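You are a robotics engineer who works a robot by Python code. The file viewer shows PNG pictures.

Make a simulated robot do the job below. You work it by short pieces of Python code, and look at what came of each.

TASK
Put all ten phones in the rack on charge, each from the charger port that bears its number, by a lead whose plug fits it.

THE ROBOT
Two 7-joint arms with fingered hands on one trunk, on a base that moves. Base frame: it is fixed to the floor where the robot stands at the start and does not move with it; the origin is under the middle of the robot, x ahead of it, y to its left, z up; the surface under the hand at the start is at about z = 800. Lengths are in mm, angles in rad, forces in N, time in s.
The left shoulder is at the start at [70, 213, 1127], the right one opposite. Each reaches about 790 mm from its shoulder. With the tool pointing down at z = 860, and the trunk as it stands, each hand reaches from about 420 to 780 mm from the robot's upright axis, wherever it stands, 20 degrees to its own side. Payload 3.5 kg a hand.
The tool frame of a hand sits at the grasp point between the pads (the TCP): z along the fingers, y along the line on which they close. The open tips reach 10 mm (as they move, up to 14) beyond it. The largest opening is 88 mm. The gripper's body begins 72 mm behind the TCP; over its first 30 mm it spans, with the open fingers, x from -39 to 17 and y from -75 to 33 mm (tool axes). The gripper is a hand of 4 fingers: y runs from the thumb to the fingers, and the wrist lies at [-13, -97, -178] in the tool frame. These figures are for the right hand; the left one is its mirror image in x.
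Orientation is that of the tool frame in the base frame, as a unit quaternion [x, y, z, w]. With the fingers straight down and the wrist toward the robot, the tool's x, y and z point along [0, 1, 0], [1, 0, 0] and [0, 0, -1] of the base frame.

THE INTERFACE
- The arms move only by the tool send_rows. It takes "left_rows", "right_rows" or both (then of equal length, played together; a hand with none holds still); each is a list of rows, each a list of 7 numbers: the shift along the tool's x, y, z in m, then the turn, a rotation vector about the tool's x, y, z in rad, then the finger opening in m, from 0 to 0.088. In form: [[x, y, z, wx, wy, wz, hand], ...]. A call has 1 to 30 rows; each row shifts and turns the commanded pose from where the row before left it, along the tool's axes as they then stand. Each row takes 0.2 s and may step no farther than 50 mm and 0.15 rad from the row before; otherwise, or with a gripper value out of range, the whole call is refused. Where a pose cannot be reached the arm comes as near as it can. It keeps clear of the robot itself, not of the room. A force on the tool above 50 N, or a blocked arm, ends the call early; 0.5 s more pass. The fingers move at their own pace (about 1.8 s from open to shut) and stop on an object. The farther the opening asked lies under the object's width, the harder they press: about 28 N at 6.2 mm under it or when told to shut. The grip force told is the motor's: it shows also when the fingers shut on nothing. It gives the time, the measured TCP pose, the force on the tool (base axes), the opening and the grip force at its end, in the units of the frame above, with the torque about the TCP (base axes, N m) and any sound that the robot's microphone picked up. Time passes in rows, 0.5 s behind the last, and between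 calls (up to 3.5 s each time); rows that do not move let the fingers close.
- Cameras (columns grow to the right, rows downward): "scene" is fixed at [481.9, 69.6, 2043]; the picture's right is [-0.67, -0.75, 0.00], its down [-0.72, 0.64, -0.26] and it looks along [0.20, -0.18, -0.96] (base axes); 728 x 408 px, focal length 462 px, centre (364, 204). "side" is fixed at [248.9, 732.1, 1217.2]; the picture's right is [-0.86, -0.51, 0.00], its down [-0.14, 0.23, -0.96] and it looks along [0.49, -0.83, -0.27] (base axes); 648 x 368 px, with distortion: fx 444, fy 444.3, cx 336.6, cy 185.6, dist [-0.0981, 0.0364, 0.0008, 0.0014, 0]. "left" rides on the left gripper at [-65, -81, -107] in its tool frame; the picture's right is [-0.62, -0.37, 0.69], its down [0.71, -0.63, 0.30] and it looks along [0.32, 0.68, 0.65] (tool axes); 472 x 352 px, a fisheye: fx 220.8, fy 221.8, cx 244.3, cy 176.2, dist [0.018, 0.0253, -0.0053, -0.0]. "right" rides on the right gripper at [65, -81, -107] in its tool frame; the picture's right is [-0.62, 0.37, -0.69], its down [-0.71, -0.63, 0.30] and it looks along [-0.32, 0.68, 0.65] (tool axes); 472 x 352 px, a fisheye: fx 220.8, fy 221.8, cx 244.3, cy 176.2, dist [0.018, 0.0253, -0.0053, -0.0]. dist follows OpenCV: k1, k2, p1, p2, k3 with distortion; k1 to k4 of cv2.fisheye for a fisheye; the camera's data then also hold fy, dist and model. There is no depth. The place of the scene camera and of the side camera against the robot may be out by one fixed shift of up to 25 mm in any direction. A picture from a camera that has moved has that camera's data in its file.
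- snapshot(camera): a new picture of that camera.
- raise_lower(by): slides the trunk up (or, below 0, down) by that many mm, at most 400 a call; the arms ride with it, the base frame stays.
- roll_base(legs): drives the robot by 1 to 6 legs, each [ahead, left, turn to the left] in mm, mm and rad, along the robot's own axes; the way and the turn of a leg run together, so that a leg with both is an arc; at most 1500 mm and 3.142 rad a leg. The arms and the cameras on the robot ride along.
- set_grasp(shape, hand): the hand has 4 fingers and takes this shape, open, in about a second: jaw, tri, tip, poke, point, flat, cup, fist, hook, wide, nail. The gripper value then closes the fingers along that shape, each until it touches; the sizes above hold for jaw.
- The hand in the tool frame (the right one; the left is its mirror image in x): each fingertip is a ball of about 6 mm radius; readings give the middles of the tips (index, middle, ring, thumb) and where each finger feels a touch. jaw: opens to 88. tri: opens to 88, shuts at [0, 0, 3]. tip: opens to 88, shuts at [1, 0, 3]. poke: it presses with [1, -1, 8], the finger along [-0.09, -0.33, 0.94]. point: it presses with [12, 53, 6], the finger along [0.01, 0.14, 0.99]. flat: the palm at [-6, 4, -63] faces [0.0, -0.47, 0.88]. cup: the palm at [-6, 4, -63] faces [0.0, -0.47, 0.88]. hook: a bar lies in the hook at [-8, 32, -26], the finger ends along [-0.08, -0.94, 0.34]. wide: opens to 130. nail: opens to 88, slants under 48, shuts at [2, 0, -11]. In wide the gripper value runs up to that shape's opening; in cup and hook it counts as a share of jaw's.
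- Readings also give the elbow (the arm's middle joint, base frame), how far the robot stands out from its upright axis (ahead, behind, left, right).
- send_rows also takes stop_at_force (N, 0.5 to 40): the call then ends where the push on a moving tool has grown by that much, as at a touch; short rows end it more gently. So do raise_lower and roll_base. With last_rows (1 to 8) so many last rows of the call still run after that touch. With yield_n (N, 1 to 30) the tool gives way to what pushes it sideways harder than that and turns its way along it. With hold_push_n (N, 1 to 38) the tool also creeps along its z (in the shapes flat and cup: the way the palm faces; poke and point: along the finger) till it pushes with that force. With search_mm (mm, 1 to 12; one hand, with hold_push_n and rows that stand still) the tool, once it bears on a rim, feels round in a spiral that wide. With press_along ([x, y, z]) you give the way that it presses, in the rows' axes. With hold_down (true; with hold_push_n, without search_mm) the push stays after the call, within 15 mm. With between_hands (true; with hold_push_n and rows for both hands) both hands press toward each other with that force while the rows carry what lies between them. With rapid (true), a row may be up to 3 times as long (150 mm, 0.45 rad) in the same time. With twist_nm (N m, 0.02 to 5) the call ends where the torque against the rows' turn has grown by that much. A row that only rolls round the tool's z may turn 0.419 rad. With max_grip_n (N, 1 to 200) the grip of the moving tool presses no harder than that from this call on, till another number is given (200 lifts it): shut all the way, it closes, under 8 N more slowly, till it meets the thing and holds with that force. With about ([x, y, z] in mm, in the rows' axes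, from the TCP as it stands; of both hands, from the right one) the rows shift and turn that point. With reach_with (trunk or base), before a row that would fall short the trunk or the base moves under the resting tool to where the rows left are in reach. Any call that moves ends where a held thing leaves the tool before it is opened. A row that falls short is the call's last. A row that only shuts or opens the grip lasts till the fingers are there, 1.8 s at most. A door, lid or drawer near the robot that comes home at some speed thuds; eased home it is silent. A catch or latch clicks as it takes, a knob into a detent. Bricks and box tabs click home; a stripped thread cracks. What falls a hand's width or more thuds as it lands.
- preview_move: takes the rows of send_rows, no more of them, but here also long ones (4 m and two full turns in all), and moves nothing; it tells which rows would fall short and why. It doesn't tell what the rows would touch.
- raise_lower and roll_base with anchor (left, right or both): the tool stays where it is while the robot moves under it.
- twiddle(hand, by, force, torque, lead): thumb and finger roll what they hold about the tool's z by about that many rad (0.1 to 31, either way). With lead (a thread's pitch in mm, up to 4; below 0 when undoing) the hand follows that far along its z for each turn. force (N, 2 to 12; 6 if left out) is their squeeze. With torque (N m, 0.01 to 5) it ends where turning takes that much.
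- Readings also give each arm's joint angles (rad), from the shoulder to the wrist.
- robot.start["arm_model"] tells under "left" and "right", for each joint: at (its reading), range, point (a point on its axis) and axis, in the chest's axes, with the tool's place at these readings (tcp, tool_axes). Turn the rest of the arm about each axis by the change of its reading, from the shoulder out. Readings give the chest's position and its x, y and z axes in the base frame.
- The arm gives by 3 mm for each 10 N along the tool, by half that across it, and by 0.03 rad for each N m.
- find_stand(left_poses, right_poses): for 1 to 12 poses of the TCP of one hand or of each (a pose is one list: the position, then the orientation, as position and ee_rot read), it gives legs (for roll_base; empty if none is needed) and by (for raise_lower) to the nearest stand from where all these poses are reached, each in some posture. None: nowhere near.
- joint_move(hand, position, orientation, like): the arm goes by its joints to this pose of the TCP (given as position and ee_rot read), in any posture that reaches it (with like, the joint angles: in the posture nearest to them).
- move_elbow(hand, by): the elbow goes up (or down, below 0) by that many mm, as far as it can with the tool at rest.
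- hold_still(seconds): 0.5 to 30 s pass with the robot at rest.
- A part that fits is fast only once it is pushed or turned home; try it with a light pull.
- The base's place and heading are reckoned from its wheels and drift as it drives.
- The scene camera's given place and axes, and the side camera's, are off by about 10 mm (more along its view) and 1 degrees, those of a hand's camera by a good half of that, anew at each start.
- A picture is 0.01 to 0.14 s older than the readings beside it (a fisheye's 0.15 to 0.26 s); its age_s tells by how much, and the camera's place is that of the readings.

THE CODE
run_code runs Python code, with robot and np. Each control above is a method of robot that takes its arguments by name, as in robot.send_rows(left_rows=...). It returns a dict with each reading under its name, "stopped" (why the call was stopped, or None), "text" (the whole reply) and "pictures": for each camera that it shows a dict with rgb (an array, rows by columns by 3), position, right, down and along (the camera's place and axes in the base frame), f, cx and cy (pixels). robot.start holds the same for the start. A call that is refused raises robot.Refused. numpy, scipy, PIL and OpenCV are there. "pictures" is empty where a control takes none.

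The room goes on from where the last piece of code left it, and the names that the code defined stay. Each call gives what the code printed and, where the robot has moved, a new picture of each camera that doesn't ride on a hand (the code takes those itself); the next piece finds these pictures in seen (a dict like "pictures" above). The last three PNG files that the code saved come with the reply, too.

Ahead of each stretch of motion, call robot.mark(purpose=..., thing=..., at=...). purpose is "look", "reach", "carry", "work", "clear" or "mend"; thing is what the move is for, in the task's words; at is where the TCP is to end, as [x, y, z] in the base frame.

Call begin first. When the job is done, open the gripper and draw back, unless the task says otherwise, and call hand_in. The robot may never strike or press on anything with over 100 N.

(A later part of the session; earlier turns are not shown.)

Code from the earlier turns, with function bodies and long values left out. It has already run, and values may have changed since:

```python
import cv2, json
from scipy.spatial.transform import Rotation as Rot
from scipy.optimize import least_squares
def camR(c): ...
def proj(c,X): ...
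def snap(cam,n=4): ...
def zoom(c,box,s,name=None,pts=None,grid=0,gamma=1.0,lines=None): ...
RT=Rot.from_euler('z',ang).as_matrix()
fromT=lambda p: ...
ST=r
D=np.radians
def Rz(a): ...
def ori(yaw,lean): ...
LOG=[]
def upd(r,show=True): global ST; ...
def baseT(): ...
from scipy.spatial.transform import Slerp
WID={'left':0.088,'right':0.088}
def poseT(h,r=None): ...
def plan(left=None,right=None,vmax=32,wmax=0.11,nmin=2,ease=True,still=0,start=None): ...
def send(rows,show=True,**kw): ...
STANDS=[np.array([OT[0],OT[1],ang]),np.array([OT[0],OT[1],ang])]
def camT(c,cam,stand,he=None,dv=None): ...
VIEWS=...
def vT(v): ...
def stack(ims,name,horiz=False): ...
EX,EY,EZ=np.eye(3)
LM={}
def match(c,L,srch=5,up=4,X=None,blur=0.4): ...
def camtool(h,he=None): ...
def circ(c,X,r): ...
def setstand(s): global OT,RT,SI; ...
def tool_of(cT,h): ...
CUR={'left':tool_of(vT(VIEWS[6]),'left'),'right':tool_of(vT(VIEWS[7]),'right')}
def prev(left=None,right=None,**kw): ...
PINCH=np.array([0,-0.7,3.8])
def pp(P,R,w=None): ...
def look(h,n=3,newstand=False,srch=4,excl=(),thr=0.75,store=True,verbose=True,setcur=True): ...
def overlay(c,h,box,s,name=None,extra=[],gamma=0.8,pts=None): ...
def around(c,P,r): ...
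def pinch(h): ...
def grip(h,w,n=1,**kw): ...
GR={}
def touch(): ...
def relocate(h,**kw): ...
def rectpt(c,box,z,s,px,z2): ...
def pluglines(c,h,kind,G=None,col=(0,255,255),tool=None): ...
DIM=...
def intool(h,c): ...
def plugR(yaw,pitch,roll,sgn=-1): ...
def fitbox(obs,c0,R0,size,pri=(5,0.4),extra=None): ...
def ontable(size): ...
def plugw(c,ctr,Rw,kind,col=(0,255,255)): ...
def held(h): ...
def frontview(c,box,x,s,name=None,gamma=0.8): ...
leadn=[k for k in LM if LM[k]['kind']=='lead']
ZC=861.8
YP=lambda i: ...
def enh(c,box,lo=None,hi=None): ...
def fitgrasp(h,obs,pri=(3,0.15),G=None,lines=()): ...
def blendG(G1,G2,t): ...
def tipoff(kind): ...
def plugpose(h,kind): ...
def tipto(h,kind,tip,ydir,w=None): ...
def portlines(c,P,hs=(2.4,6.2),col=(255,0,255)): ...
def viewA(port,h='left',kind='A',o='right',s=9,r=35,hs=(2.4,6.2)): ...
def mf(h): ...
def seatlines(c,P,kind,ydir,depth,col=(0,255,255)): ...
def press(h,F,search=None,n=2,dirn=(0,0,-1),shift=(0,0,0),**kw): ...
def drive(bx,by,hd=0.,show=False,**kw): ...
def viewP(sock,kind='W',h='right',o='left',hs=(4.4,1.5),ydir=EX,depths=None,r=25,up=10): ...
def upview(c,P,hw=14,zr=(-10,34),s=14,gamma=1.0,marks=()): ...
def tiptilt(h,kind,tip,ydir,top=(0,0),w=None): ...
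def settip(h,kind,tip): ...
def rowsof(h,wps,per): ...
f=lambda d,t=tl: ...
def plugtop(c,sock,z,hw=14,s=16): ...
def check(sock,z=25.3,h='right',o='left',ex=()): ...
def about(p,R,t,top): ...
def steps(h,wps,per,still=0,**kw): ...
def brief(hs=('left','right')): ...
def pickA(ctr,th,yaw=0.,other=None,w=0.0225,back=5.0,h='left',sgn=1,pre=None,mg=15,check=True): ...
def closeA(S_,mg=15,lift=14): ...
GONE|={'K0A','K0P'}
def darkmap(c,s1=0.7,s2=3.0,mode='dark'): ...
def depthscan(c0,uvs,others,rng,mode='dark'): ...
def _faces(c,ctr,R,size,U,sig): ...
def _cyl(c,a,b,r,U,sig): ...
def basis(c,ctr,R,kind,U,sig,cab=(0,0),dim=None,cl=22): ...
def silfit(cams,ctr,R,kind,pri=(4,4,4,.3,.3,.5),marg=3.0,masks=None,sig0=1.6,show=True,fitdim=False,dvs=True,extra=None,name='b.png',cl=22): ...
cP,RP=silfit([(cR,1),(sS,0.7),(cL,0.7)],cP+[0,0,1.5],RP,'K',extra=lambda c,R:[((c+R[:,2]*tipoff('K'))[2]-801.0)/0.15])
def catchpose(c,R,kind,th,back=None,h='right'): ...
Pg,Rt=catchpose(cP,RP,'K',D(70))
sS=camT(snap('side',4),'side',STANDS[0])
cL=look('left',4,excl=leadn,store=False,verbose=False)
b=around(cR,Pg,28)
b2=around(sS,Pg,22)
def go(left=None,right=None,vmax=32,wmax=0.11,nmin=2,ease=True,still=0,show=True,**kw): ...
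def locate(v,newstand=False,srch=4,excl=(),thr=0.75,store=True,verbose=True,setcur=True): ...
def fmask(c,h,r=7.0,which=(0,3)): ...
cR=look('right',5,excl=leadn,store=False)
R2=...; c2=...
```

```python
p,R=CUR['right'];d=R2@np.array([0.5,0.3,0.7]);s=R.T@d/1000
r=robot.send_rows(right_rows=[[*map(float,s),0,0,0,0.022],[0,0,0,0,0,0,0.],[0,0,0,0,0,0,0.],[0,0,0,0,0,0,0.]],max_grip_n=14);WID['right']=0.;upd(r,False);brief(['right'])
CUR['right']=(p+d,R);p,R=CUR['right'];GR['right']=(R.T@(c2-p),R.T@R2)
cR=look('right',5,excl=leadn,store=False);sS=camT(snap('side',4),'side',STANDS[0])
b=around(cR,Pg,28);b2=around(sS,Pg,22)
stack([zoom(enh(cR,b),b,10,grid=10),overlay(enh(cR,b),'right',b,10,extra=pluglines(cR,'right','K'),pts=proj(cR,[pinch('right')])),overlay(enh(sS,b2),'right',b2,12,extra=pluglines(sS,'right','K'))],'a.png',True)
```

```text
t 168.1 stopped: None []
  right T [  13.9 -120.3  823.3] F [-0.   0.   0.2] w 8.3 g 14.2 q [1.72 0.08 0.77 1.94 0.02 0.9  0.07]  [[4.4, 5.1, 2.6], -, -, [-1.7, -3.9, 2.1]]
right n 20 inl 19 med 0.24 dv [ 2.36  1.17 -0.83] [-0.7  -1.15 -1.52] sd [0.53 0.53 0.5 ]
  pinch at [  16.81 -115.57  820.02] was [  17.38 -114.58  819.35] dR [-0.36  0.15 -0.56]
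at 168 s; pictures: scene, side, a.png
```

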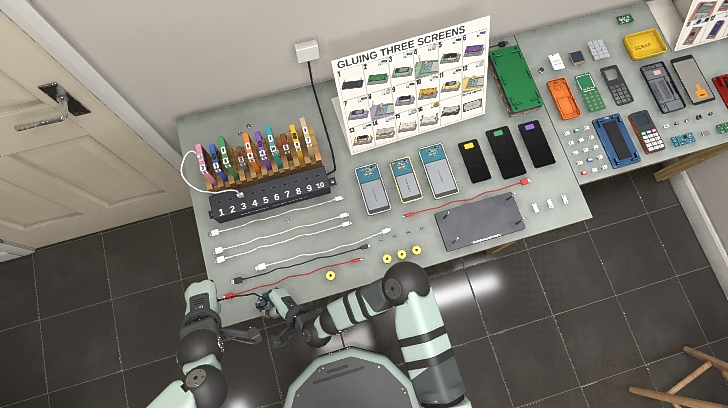

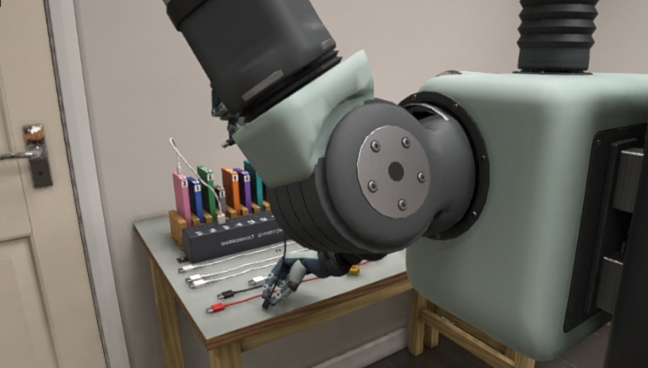

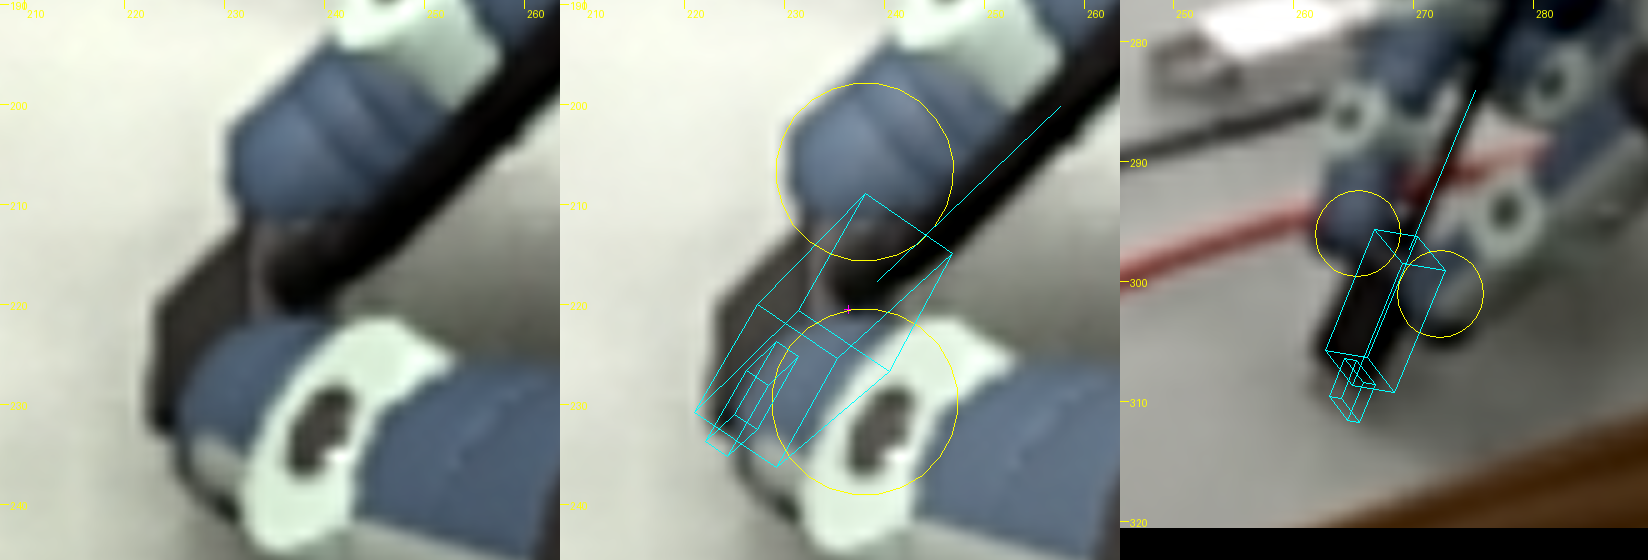

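```python
print(ST['right_fingertips'],ST['left_fingertips'])
for L in LOG:
    if L.get('right_grip_force',0)>2: print(L['t'],L['right_width'],L['right_grip_force'],L['right_fingertips'][0],L['right_fingertips'][3],L.get('right_touch'))
cL=look('left',6,excl=leadn,store=False,verbose=False)
b=around(cL,Pg,16);b1=around(cR,Pg,20)
stack([zoom(enh(cL,b),b,20,grid=5),zoom(enh(cR,b1),b1,16,grid=5,gamma=0.5)],'a.png',True)
```

```text
[[4.4, 7.7, 2.8], [-6.9, -3.0, -44.9], [-21.5, -5.9, -50.3], [-2.7, -6.9, 1.2]] [[-1.3, 9.0, 3.4], [6.8, -2.7, -49.3], [21.4, -4.0, -55.0], [0.4, -13.8, 2.2]]
21.1 2.5 24.9 [5.9, -19.9, -9.6] [-2.5, 13.4, -6.3] None
32.0 18.0 7.3 [1.3, 10.2, 2.0] [-0.7, -9.4, 1.0] [[0.9, 7.2, 1.1], None, None, [0.2, -5.7, 2.2]]
32.7 11.6 3.0 [-0.6, 10.8, 2.6] [0.3, -10.6, 1.9] [[1.1, 7.1, 3.1], None, None, [-0.2, -5.0, 3.1]]
33.8 10.8 3.2 [1.0, 10.8, 3.5] [0.2, -9.8, 2.9] [[1.5, 6.8, 3.3], None, None, [0.6, -4.8, 2.5]]
34.6 8.3 7.1 [2.0, 6.7, 1.5] [1.5, -5.4, 1.5] None
40.0 8.9 4.2 [0.1, 11.2, 3.1] [0.3, -9.9, 1.6] [[0.9, 8.8, 6.2], None, None, [-0.6, -4.5, 2.6]]
41.1 9.8 3.8 [0.5, 11.2, 3.8] [0.3, -9.9, 1.6] [[0.8, 7.4, 2.9], None, None, [0.3, -5.0, 3.2]]
46.9 9.8 2.9 [0.5, 11.2, 3.8] [0.3, -9.9, 1.6] [[1.7, 6.7, 2.5], None, None, [0.7, -5.4, 2.2]]
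48.9 9.8 4.1 [0.5, 11.2, 3.8] [1.0, -9.7, 1.9] [[1.8, 6.0, 2.6], None, None, [1.5, -5.3, 3.2]]
51.0 10.4 4.4 [0.5, 11.2, 3.8] [-0.3, -9.8, 1.9] [[1.2, 7.3, 3.1], None, None, [-0.4, -5.2, 1.6]]
53.0 10.3 4.4 [0.5, 11.2, 3.8] [-0.3, -9.8, 1.9] [[0.3, 6.7, 3.4], None, None, [-0.1, -4.6, 2.9]]
70.3 8.2 3.8 [0.5, 11.2, 3.8] [-0.3, -9.8, 1.9] [[0.6, 7.0, 2.9], None, None, [0.0, -5.6, 2.4]]
71.7 11.2 4.4 [-0.6, 11.0, 3.0] [-0.3, -9.8, 1.9] [[-0.4, 6.5, 3.0], None, None, [0.0, -5.6, 2.7]]
73.5 11.2 3.7 [-0.6, 11.0, 3.0] [-0.3, -9.8, 1.9] [[0.5, 6.8, 3.0], None, None, [0.3, -4.8, 1.8]]
74.9 11.2 4.7 [-0.6, 11.0, 3.0] [-0.3, -9.8, 1.9] [[0.5, 6.8, 2.9], None, None, [-0.3, -4.7, 2.2]]
76.3 11.2 4.2 [-0.6, 11.0, 3.0] [-0.3, -9.8, 1.9] [[0.3, 6.3, 3.4], None, None, [-0.5, -4.4, 2.2]]
77.8 11.2 4.0 [-0.6, 11.0, 3.0] [-0.3, -9.8, 1.9] [[-0.7, 6.9, 2.8], None, None, [-0.3, -5.5, 2.5]]
80.2 11.2 4.0 [-0.6, 11.0, 3.0] [-0.3, -9.8, 1.9] [[-0.3, 6.7, 2.0], None, None, [0.2, -5.1, 2.1]]
84.8 11.1 4.3 [1.0, 10.4, 3.1] [-0.3, -9.8, 1.9] [[-0.5, 5.4, 2.7], None, None, [0.5, -4.6, 1.3]]
87.0 9.6 4.1 [1.0, 10.4, 3.1] [-0.6, -10.0, 3.7] [[-0.4, 7.2, 2.7], None, None, [-0.3, -5.2, 3.4]]
89.1 10.2 3.9 [-0.2, 11.2, 2.9] [-0.2, -9.9, 2.1] [[-0.4, 7.8, 3.4], None, None, [-0.4, -5.2, 2.1]]
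90.9 10.2 4.5 [-0.2, 11.2, 2.9] [-0.2, -9.9, 2.1] [[0.8, 6.4, 3.4], None, None, [0.3, -4.8, 1.9]]
92.9 7.7 16.0 [4.9, 9.2, 2.7] [0.1, -8.7, 1.7] [[4.9, 6.3, 2.4], None, None, [0.6, -4.7, 1.9]]
94.0 9.9 7.7 [1.1, 10.8, 3.0] [4.0, -9.3, 2.0] [[1.3, 6.3, 3.8], None, None, [3.5, -5.2, 1.7]]
96.3 9.8 8.0 [1.1, 10.8, 3.0] [-0.8, -8.7, 1.9] [[0.0, 6.4, 3.0], None, None, [0.4, -4.2, 1.7]]
98.2 9.8 6.9 [1.1, 10.8, 3.0] [-0.8, -8.7, 1.9] [[-0.2, 7.4, 3.1], None, None, [-0.4, -4.8, 2.4]]
99.8 9.6 8.1 [1.0, 9.8, 2.9] [0.1, -10.1, 1.8] [[0.8, 7.4, 2.9], None, None, [0.4, -4.8, 3.0]]
101.6 9.1 16.3 [2.1, 10.3, 3.0] [1.3, -9.5, 1.4] [[1.5, 6.9, 3.0], None, None, [-0.2, -4.8, 1.8]]
102.9 9.2 15.7 [2.1, 10.3, 3.0] [1.3, -9.5, 1.4] [[1.8, 6.4, 3.1], None, None, [0.8, -4.2, 1.3]]
104.4 8.2 25.9 [1.0, 9.5, 3.4] [1.8, -8.4, 1.6] [[1.0, 7.8, 2.6], None, None, [1.9, -3.8, 1.9]]
105.6 7.9 20.1 [1.0, 9.5, 3.4] [-0.5, -7.9, 2.0] [[1.5, 7.4, 3.3], None, None, [-0.4, -5.9, 2.6]]
107.1 7.8 20.3 [1.0, 9.5, 3.4] [-1.0, -7.4, 2.5] [[0.8, 6.9, 2.6], None, None, [-1.2, -5.2, 1.8]]
108.4 9.2 8.6 [1.0, 9.5, 3.4] [-0.2, -9.1, 2.2] [[-0.7, 7.9, 2.6], None, None, [-0.2, -4.6, 2.3]]
111.2 9.7 9.0 [1.0, 9.5, 3.4] [-0.6, -10.4, 1.3] [[1.6, 7.7, 2.5], None, None, [0.1, -4.8, 1.8]]
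112.1 8.3 12.6 [3.2, 10.0, 2.5] [1.0, -9.2, 2.7] [[3.1, 6.4, 3.3], None, None, [1.1, -5.9, 2.0]]
113.3 7.0 27.5 [0.5, 10.0, 1.7] [2.2, -8.7, 1.8] [[1.0, 6.8, 3.0], None, None, [1.2, -5.8, 2.4]]
114.1 6.9 27.3 [0.5, 10.0, 1.7] [2.2, -8.7, 1.8] [[1.3, 6.9, 3.0], None, None, [2.0, -5.9, 1.7]]
115.5 7.0 27.8 [0.5, 10.0, 1.7] [2.2, -8.7, 1.8] [[1.1, 6.4, 2.6], None, None, [2.8, -4.9, 1.3]]
116.8 7.1 28.2 [0.6, 9.0, 2.9] [-2.0, -8.6, 1.9] [[1.3, 7.2, 3.3], None, None, [-0.9, -5.3, 1.9]]
133.6 7.9 12.7 [2.1, 10.6, 2.7] [0.0, -8.9, 1.8] [[0.3, 7.2, 3.1], None, None, [0.9, -5.1, 1.8]]
134.9 7.4 27.8 [2.1, 10.6, 2.7] [1.0, -7.8, 2.7] [[1.0, 7.3, 3.3], None, None, [1.9, -5.1, 1.5]]
135.7 7.4 28.0 [2.1, 10.6, 2.7] [1.0, -7.8, 2.7] [[1.2, 7.0, 3.8], None, None, [1.2, -4.9, 1.9]]
137.3 7.1 27.3 [2.1, 10.6, 2.7] [1.0, -7.8, 2.7] [[1.3, 7.2, 3.6], None, None, [1.8, -4.2, 1.8]]
138.7 7.2 28.2 [2.1, 10.6, 2.7] [0.6, -8.2, 2.0] [[1.3, 6.4, 2.4], None, None, [0.6, -3.9, 1.4]]
140.0 9.2 12.3 [2.1, 10.6, 2.7] [-1.7, -8.3, 1.9] [[-0.7, 7.3, 2.8], None, None, [-0.9, -5.0, 1.6]]
168.1 8.3 14.2 [4.4, 7.7, 2.8] [-2.7, -6.9, 1.2] [[4.4, 5.1, 2.6], None, None, [-1.7, -3.9, 2.1]]
at 168 s; pictures: a.png
```

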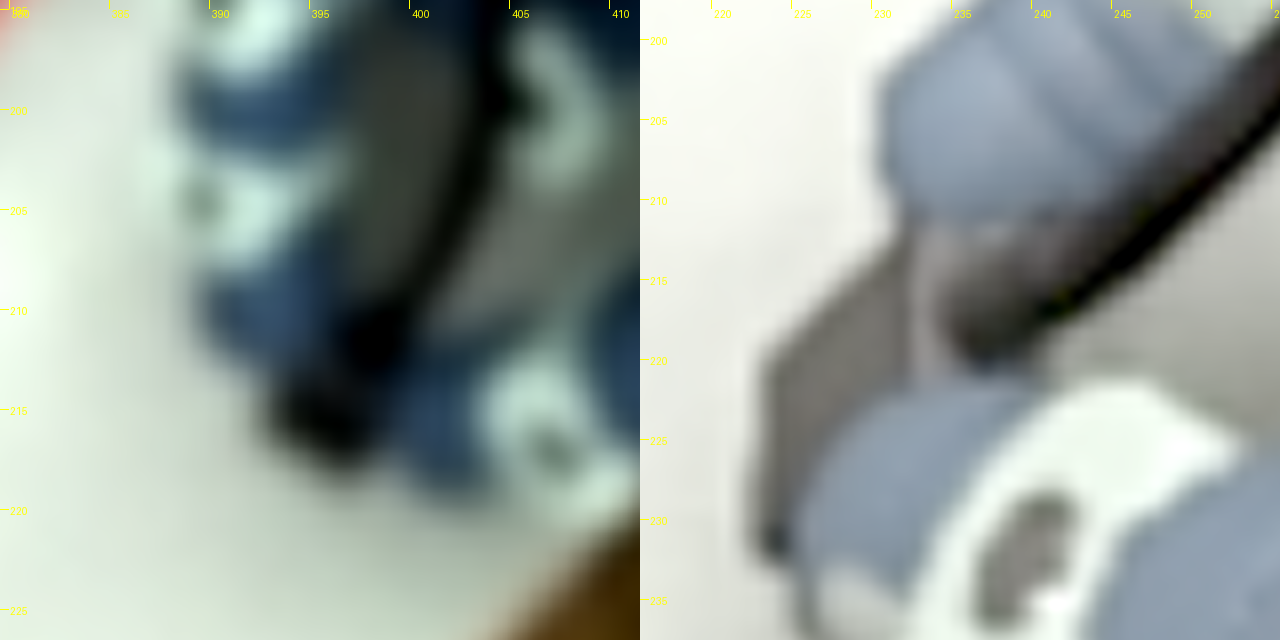

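```python
grip('right',0.0,n=3,max_grip_n=6);print(ST['right_fingertips'])
cR=look('right',5,excl=leadn,store=False,verbose=False);b1=around(cR,Pg,20)
stack([zoom(enh(cR,b1),b1,14,grid=5,gamma=0.5),overlay(enh(cR,b1),'right',b1,14,extra=pluglines(cR,'right','K'),gamma=0.5)],'a.png',True)
```

```text
t 169.2 stopped: None []
  right T [  14.  -120.2  823.3] F [ 0.  -0.1  0.4] w 9.3 g 6.3 q [1.72 0.08 0.77 1.94 0.02 0.9  0.07]  [[1.6, 4.8, 2.7], -, -, [2.9, -6.1, 2.3]]
[[0.4, 8.6, 2.7], [-7.1, -2.2, -48.9], [-21.2, -3.7, -54.9], [3.3, -10.8, 2.5]]
at 169 s; pictures: scene, side, a.png
```

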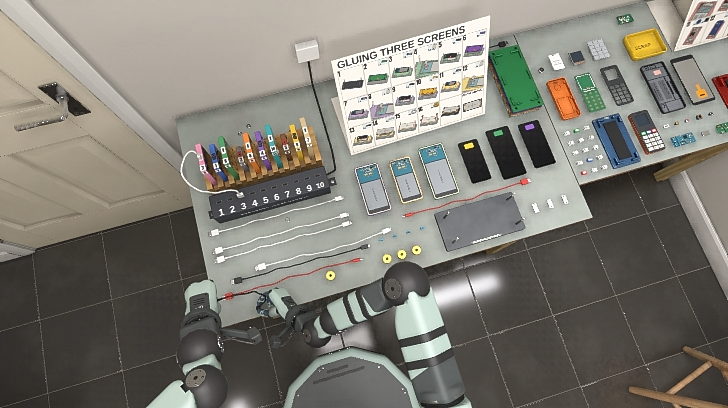

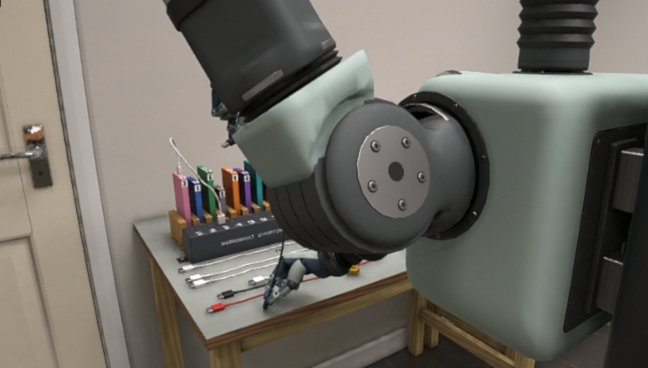

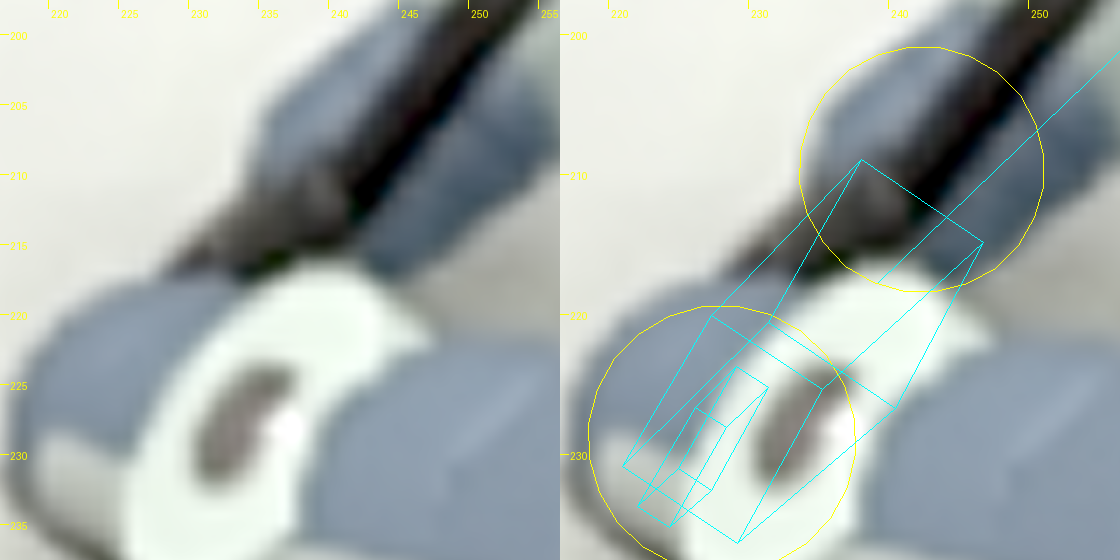

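```python
r=robot.hold_still(seconds=1.5);upd(r,False);brief(['right']);print(ST['right_fingertips'])
cR=look('right',5,excl=leadn,store=False,verbose=False);b1=around(cR,Pg,20)
stack([zoom(enh(cR,b1),b1,14,grid=5,gamma=0.5),overlay(enh(cR,b1),'right',b1,14,extra=pluglines(cR,'right','K'),gamma=0.5)],'a.png',True)
```

```text
t 170.7 stopped: None []
  right T [  14.  -120.2  823.3] F [-0.1 -0.1  0.2] w 7.6 g 6.1 q [1.72 0.08 0.77 1.94 0.02 0.9  0.07]  [[1.9, 4.8, 3.2], -, -, [0.0, -4.7, 2.6]]
[[1.2, 8.3, 3.9], [-7.1, -2.2, -48.9], [-21.2, -3.7, -54.9], [0.0, -10.2, 2.3]]
at 171 s; pictures: scene, side, a.png
```

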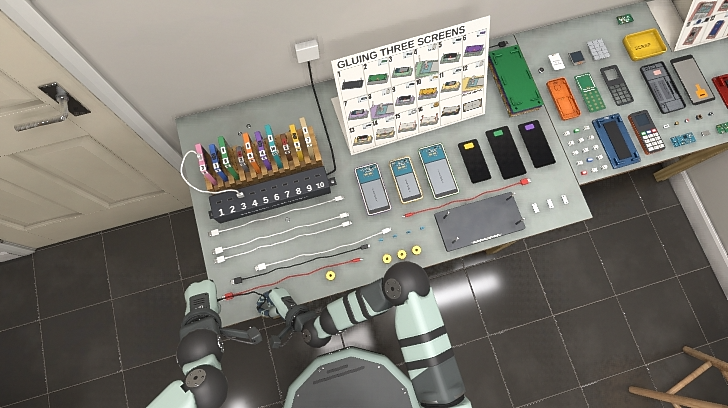

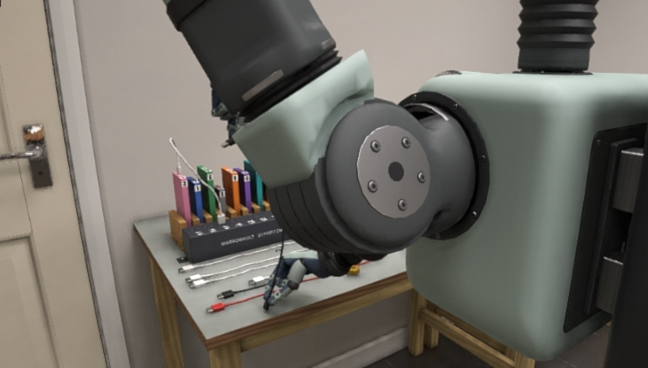

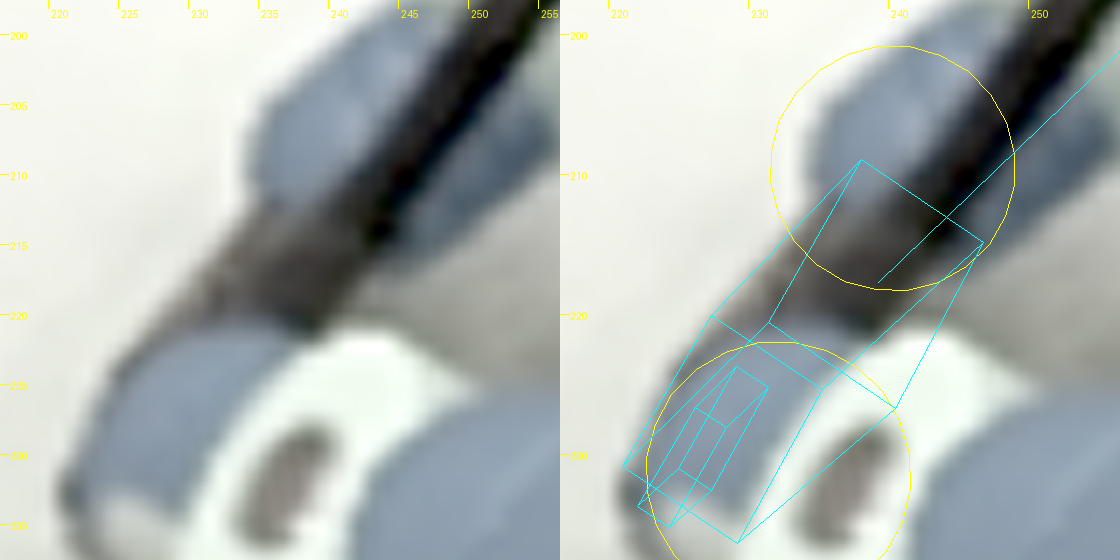

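```python
port=np.array([308,YP(1),ZC]);bt=baseT();tgt=np.array([-325,YP(1)-205]);off=np.r_[tgt-bt[:2],0];print(off)
Lpre=tipto('left','A',port+[-38,0,26]-off,EY)
Rpre=pp(np.array([235,-300,950.])-off,ori(0,D(15)))
p,R=CUR['left'];Rm=Slerp([0,1],Rot.from_matrix([R,Lpre[1]]))(0.5).as_matrix()
wl=[(p+[10,10,-10],Slerp([0,1],Rot.from_matrix([R,Lpre[1]]))(0.1).as_matrix()),((p+Lpre[0])/2+[0,20,10],Rm),Lpre]
wr=[pp([22,-135,850],ori(0,D(40))),pp([70,-220,915],ori(0,D(25))),Rpre]
r=prev(left=wl,right=wr)
sS=camT(snap('side',4),'side',STANDS[0]);sC=camT(snap('scene',4),'scene',STANDS[0])
uv=[(237,192),(230,192),(220,191.5),(210,191),(200,189.5),(190,184),(184,177),(181.5,168),(184,158),(190,152),(196,153)]
print(depthscan(sC,uv,[sS,cL],(950,1250),'white').round(0))
zoom(sS,(150,120,300,270),6,'a.png',grid=10)
```

```text
[ 99.68 -44.59   0.  ]
19 ['every row is in reach']
[[ 305. -140.  904.]
 [ 299. -129.  936.]
 [ 298. -110.  959.]
 [ 304.  -88.  966.]
 [ 315.  -65.  965.]
 [ 242. -105. 1192.]
 [ 254. -100. 1204.]
 [ 340.  -58. 1057.]
 [ 290. -109. 1211.]
 [ 304. -120. 1200.]
 [ 305. -127. 1187.]]
at 171 s; pictures: scene, side, a.png
```

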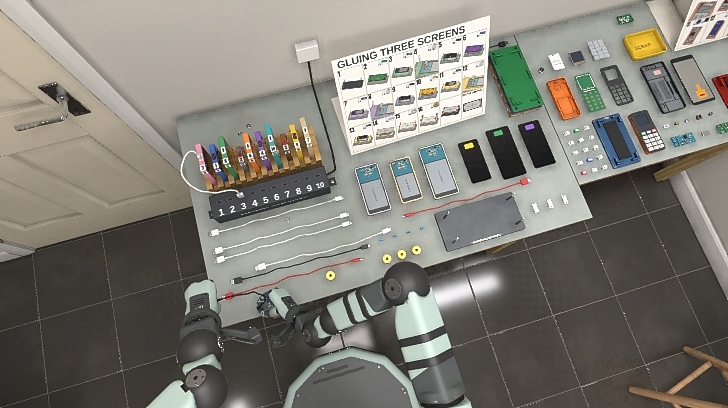

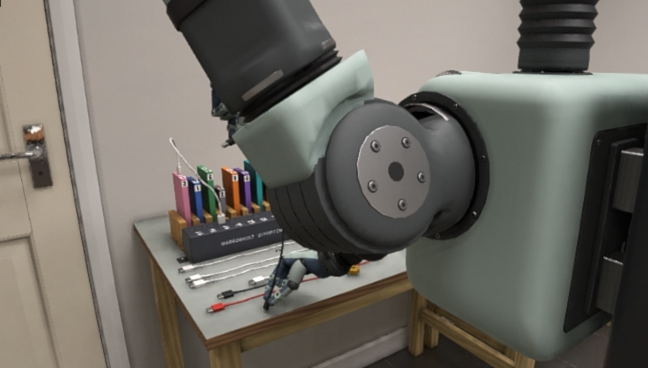

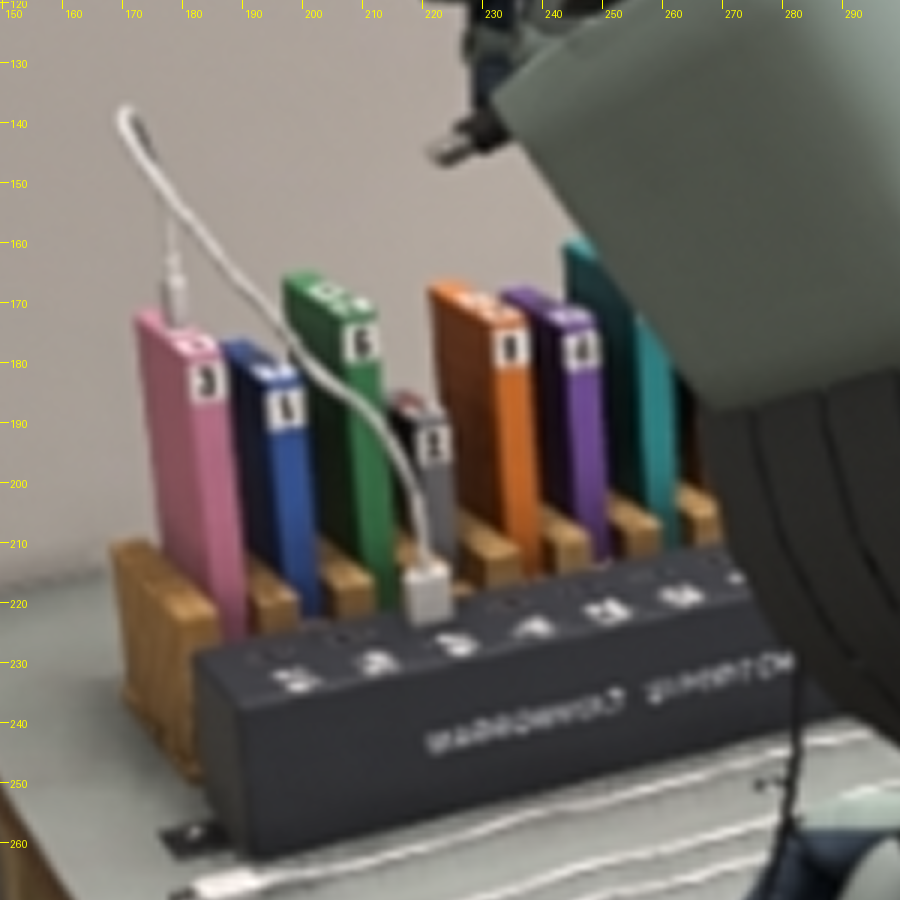

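```python
robot.mark(purpose='carry',thing='black lead to port 1',at=fromT(tipto('left','A',port,EY)[0]).tolist())
go(left=wl,right=wr,vmax=30,wmax=0.11);print(ST['right_fingertips'],ST['left_fingertips'])
if not ST['stopped'] and ST['right_width']>5:
    drive(*tgt);brief();print(ST['right_fingertips'],ST['left_fingertips'])
    cR=relocate('right',excl=leadn);cL=look('left',4,excl=leadn)
    stack([zoom(cL,(0,0,472,352),1.6,grid=50),zoom(cR,(0,0,472,352),1.6,grid=50)],'c.png',True)
```

```text
t 175.0 stopped: None []
  left T [163.6 -37.8 912.9] F [ 0.3 -0.5 -0.3] w 11.5 g 6.5 q [ 2.07 -0.14  0.48  1.74  1.24  0.29  2.11]  [[-1.7, 7.0, 3.3], -, -, [0.0, -8.9, 2.0]]
  right T [ 133.9 -258.7  953.9] F [-0.4  0.  -1.3] w 7.7 g 6.2 q [2.22 0.23 0.84 1.77 0.63 0.13 0.05]  [[1.7, 4.8, 2.6], -, -, [-0.1, -6.0, 1.8]]
[[1.2, 8.3, 3.9], [-7.1, -2.2, -48.9], [-21.2, -3.7, -54.9], [0.0, -10.2, 2.3]] [[-1.3, 9.0, 3.4], [6.8, -2.7, -49.3], [21.4, -4.0, -55.0], [0.0, -13.7, 2.4]]
drive: stopped None baseT [-326.6  -284.76   -0.  ] []
t 176.9 stopped: None []
  left T [264.2 -79.3 912.7] F [-0.3 -0.1 -0.8] w 11.5 g 7.0 q [ 2.07 -0.14  0.48  1.74  1.24  0.29  2.11]  [[-1.4, 7.2, 3.4], -, -, [-0.9, -8.7, 1.3]]
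  right T [ 233.6 -301.4  953.4] F [-0.1  0.2  0. ] w 8.5 g 6.2 q [2.22 0.23 0.84 1.77 0.63 0.13 0.05]  [[1.5, 4.8, 3.4], -, -, [0.2, -6.3, 2.0]]
[[0.7, 7.8, 2.4], [-7.1, -2.2, -48.9], [-21.2, -3.7, -54.9], [-0.2, -10.8, 1.7]] [[-1.3, 9.0, 3.4], [6.8, -2.7, -49.3], [21.4, -4.0, -55.0], [0.0, -13.7, 2.4]]
right n 26 inl 25 med 0.18 dv [ 5.92 -0.28 -2.26] [ 0.19 -0.21 -1.48] sd [0.34 0.43 0.3 ]
baseT [-320.7  -284.33   -0.01]
  pinch at [ 239.16 -300.79  947.6 ] was [ 232.94 -300.37  949.57] dR [-1.73  1.47 -0.84]
left n 7 inl 7 med 0.12 dv [ 0.06  0.6  -2.4 ] [0.92 2.26 0.98] sd [0.31 0.31 0.3 ]
  pinch at [271.5  -79.98 909.21] was [273.41 -80.47 910.7 ] dR [ 0.59  1.33 -0.34]
at 177 s; pictures: scene, side, c.png
```

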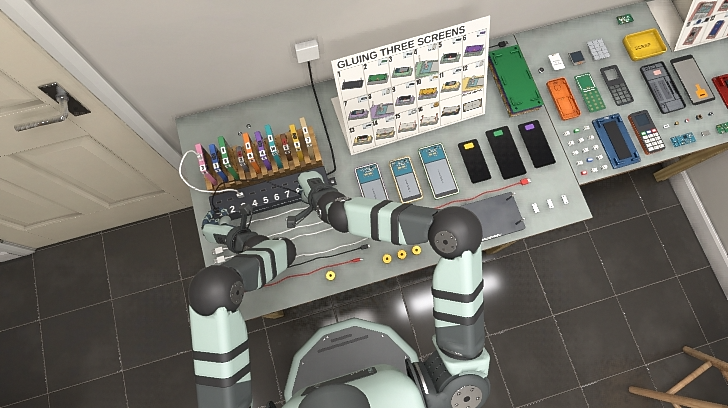

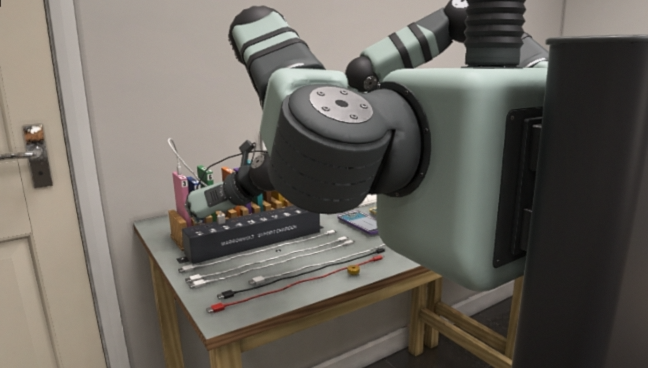

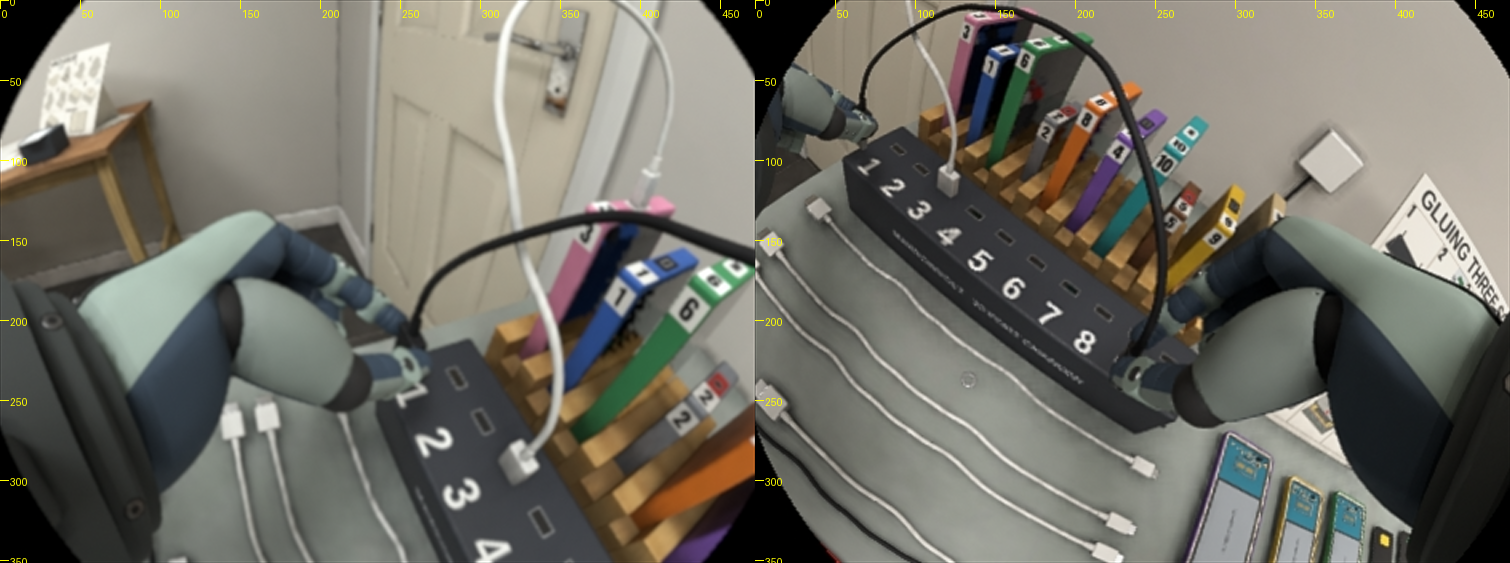

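```python
go(left=[tipto('left','A',port+[-10,0,16],EY),tipto('left','A',port+[0,0,6],EY)],vmax=14,ease=True)
c1=look('left',5,excl=leadn,verbose=True,store=False);c2=look('right',6,excl=leadn,verbose=False,store=False);sS=camT(snap('side',5),'side',STANDS[0])
t,Rw=plugpose('left','A');print('tip-port',t-port)
ims=[]
for x,r in((c1,32),(c2,24),(sS,14)):
    b=around(x,port+[0,0,16],r);ims.append(stack([zoom(enh(x,b),b,250/r,grid=10,gamma=0.65),zoom(enh(x,b),b,250/r,gamma=0.65,lines=pluglines(x,'left','A')+portlines(x,port))],None))
stack(ims,'a.png',True)
```

```text
t 178.5 stopped: None []
  left T [306.3 -80.2 894.3] F [ 0.6  0.2 -0.2] w 11.5 g 6.9 q [ 1.97 -0.16  0.43  1.54  1.18  0.28  1.99]  [[-1.1, 6.9, 3.2], -, -, [0.5, -9.0, 1.9]]
left n 6 inl 6 med 0.22 dv [-2.1   0.11 -0.59] [-0.29 -0.94  2.05] sd [0.27 0.26 0.24]
  pinch at [305.45 -79.26 891.02] was [306.2  -80.05 891.05] dR [-1.    1.71  1.72]
tip-port [-0.78  0.77  5.96]
at 178 s; pictures: scene, side, a.png
```

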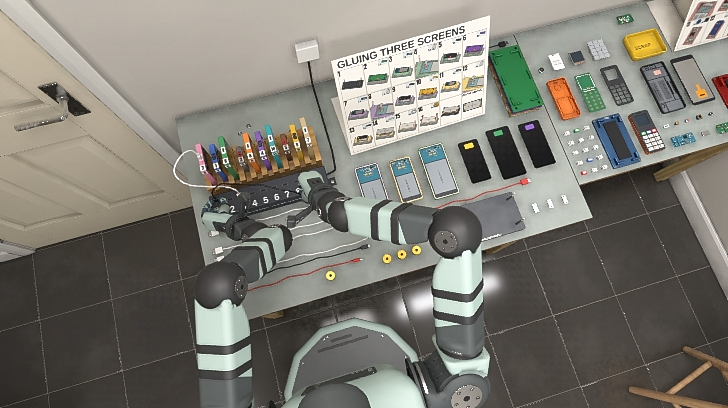

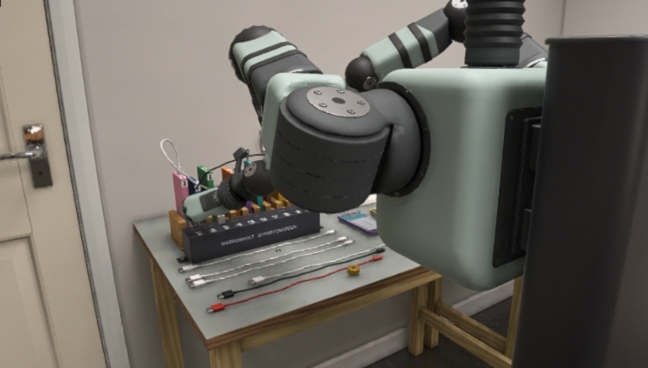

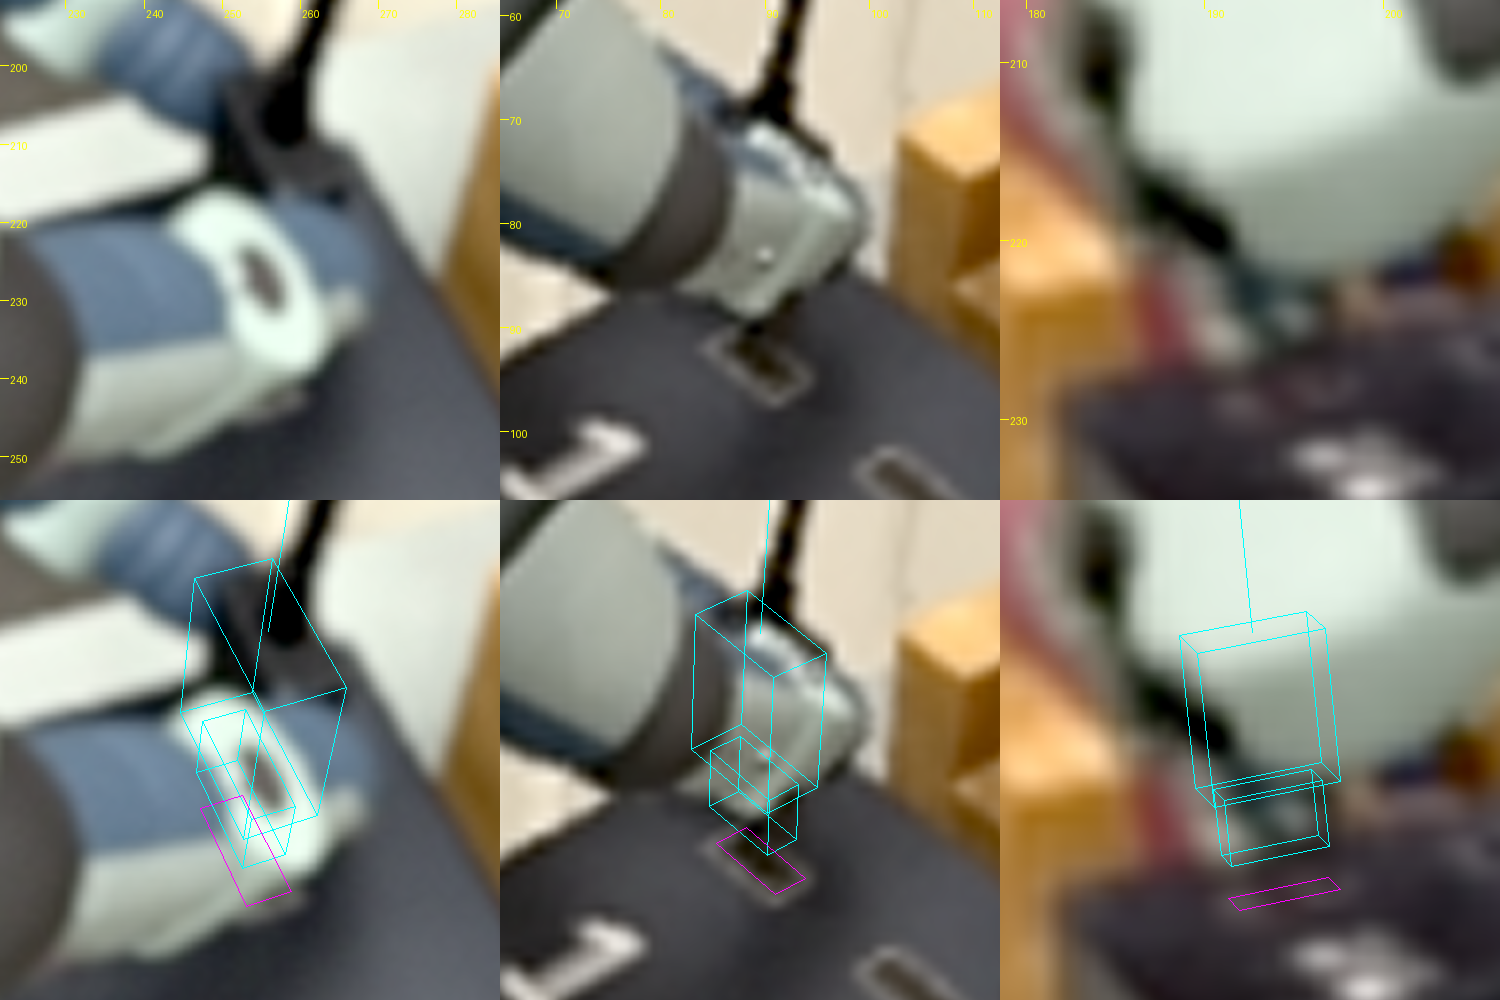

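```python
c1=look('left',12,excl=leadn,verbose=False,store=False);c2=look('right',14,excl=leadn,verbose=False,store=False);sS=camT(snap('side',12),'side',STANDS[0]);sC=camT(snap('scene',8),'scene',STANDS[0])
def loge(c,b,lo=5,hi=140):
    o=dict(c);a=np.asarray(c['rgb'],np.float32);o['rgb']=np.clip(np.log(np.clip(a,lo,None)/lo)/np.log(hi/lo),0,1)*255;return o
ims=[]
for x,r,z in((c1,20,26),(c2,17,12),(sS,11,12)):
    b=around(x,port+[0,0,z],r);ims.append(stack([zoom(loge(x,b,12,200),b,250/r,grid=5,gamma=1),zoom(loge(x,b,12,200),b,250/r,gamma=1,lines=pluglines(x,'left','A')+portlines(x,port))],None))
stack(ims,'a.png',True)
print(c1['position'],c2['position'],sS['position'],sC['position'])
```

```text
[ 258.55 -162.78 1010.07] [ 160.2  -268.26 1068.21] [-599.3   157.88 1212.94] [-107.83 -335.15 2050.7 ]
at 178 s; pictures: a.png
```

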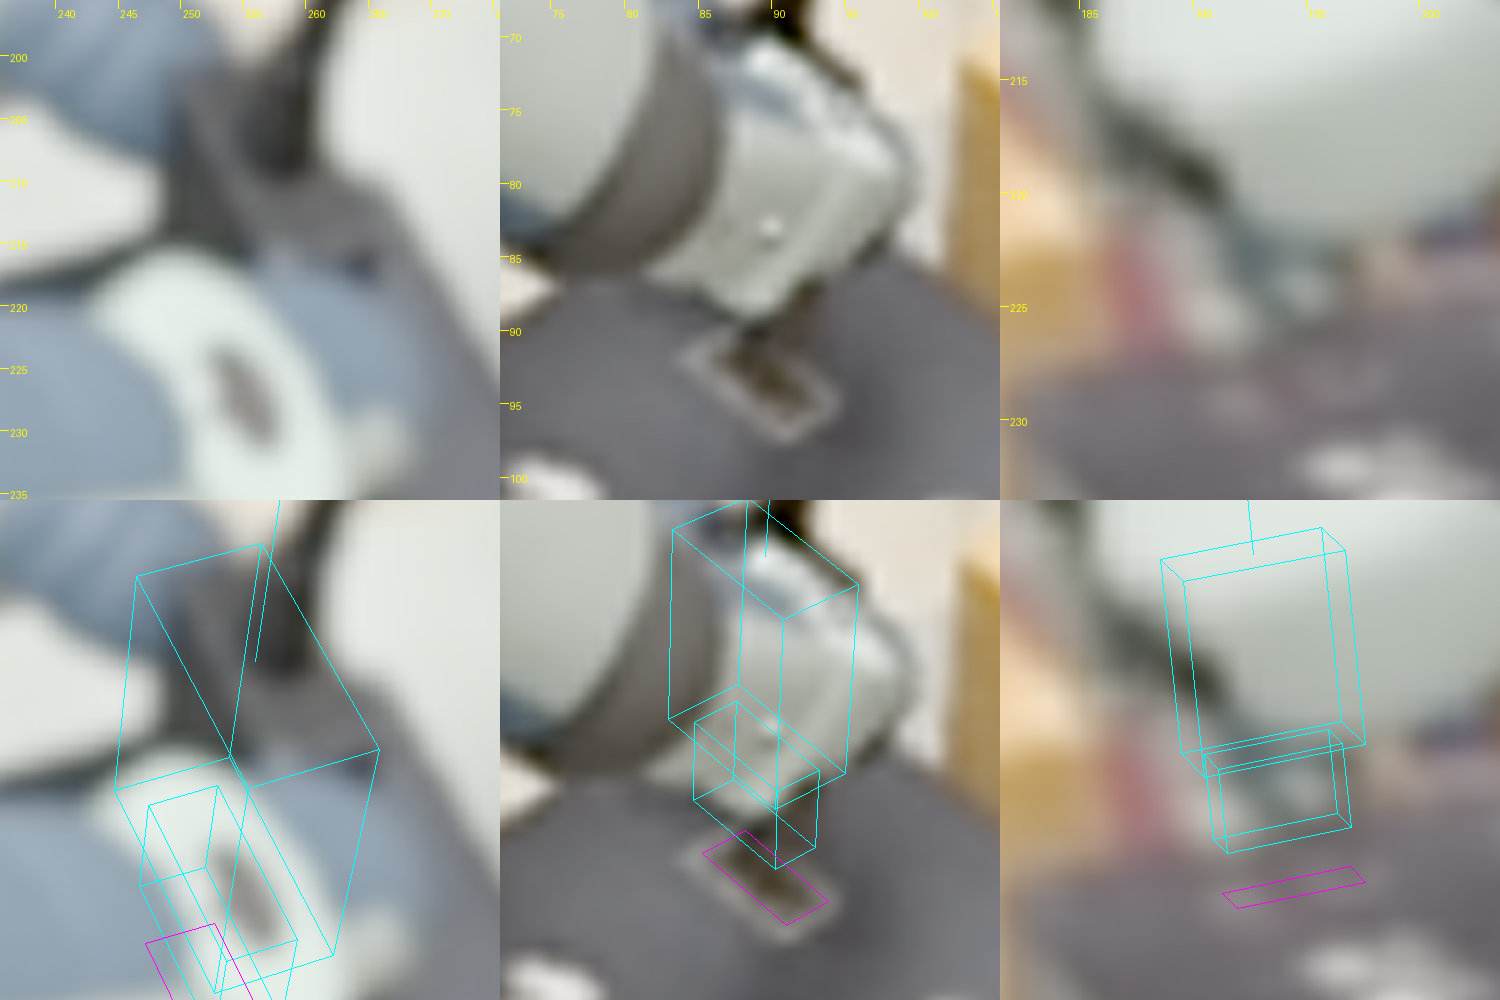

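```python
t,_=plugpose('left','A');settip('left','A',t+[1.4,0,0])
robot.mark(purpose='work',thing='big plug of the black lead into port 1',at=fromT(tipto('left','A',port+[0,0,-8],EY)[0]).tolist())
steps('left',[tipto('left','A',port+[0,0,2.5],EY),tipto('left','A',port+[0,0,-5],EY)],[2,5],stop_at_force=2.0)
def lookA(port,n=8,kind='A'):
    c1=look('left',n,excl=leadn,verbose=False,store=False);c2=look('right',n,excl=leadn,verbose=False,store=False)
    print('tip-port',plugpose('left',kind)[0]-port,'tips',ST['left_fingertips'][0],ST['left_fingertips'][3])
    ims=[]
    for x,r,z in((c1,24,18),(c2,18,10)):
        b=around(x,port+[0,0,z],r);ims.append(stack([zoom(loge(x,b,12,240),b,250/r,grid=5,gamma=1),zoom(loge(x,b,12,240),b,250/r,gamma=1,lines=pluglines(x,'left',kind)+portlines(x,port))],None))
    stack(ims,'a.png',True);return c1,c2
c1,c2=lookA(port)
```

```text
t 180.6 stopped stopped in row 7 (left hand): the force  [] cmd [ -0.67  -0.79 -10.96] read [-0.45 -0.67 -7.4 ] F [-0.81 -0.4  -0.3 ] g 8.2 left_touch: [[-1.1, 6.7, 3.3], -, -, [0.3, -8.9, 1.9]]
tip-port [ 1.26 -0.05 -2.33] tips [-1.3, 9.0, 3.4] [0.2, -12.8, 2.1]
at 181 s; pictures: scene, side, a.png
```

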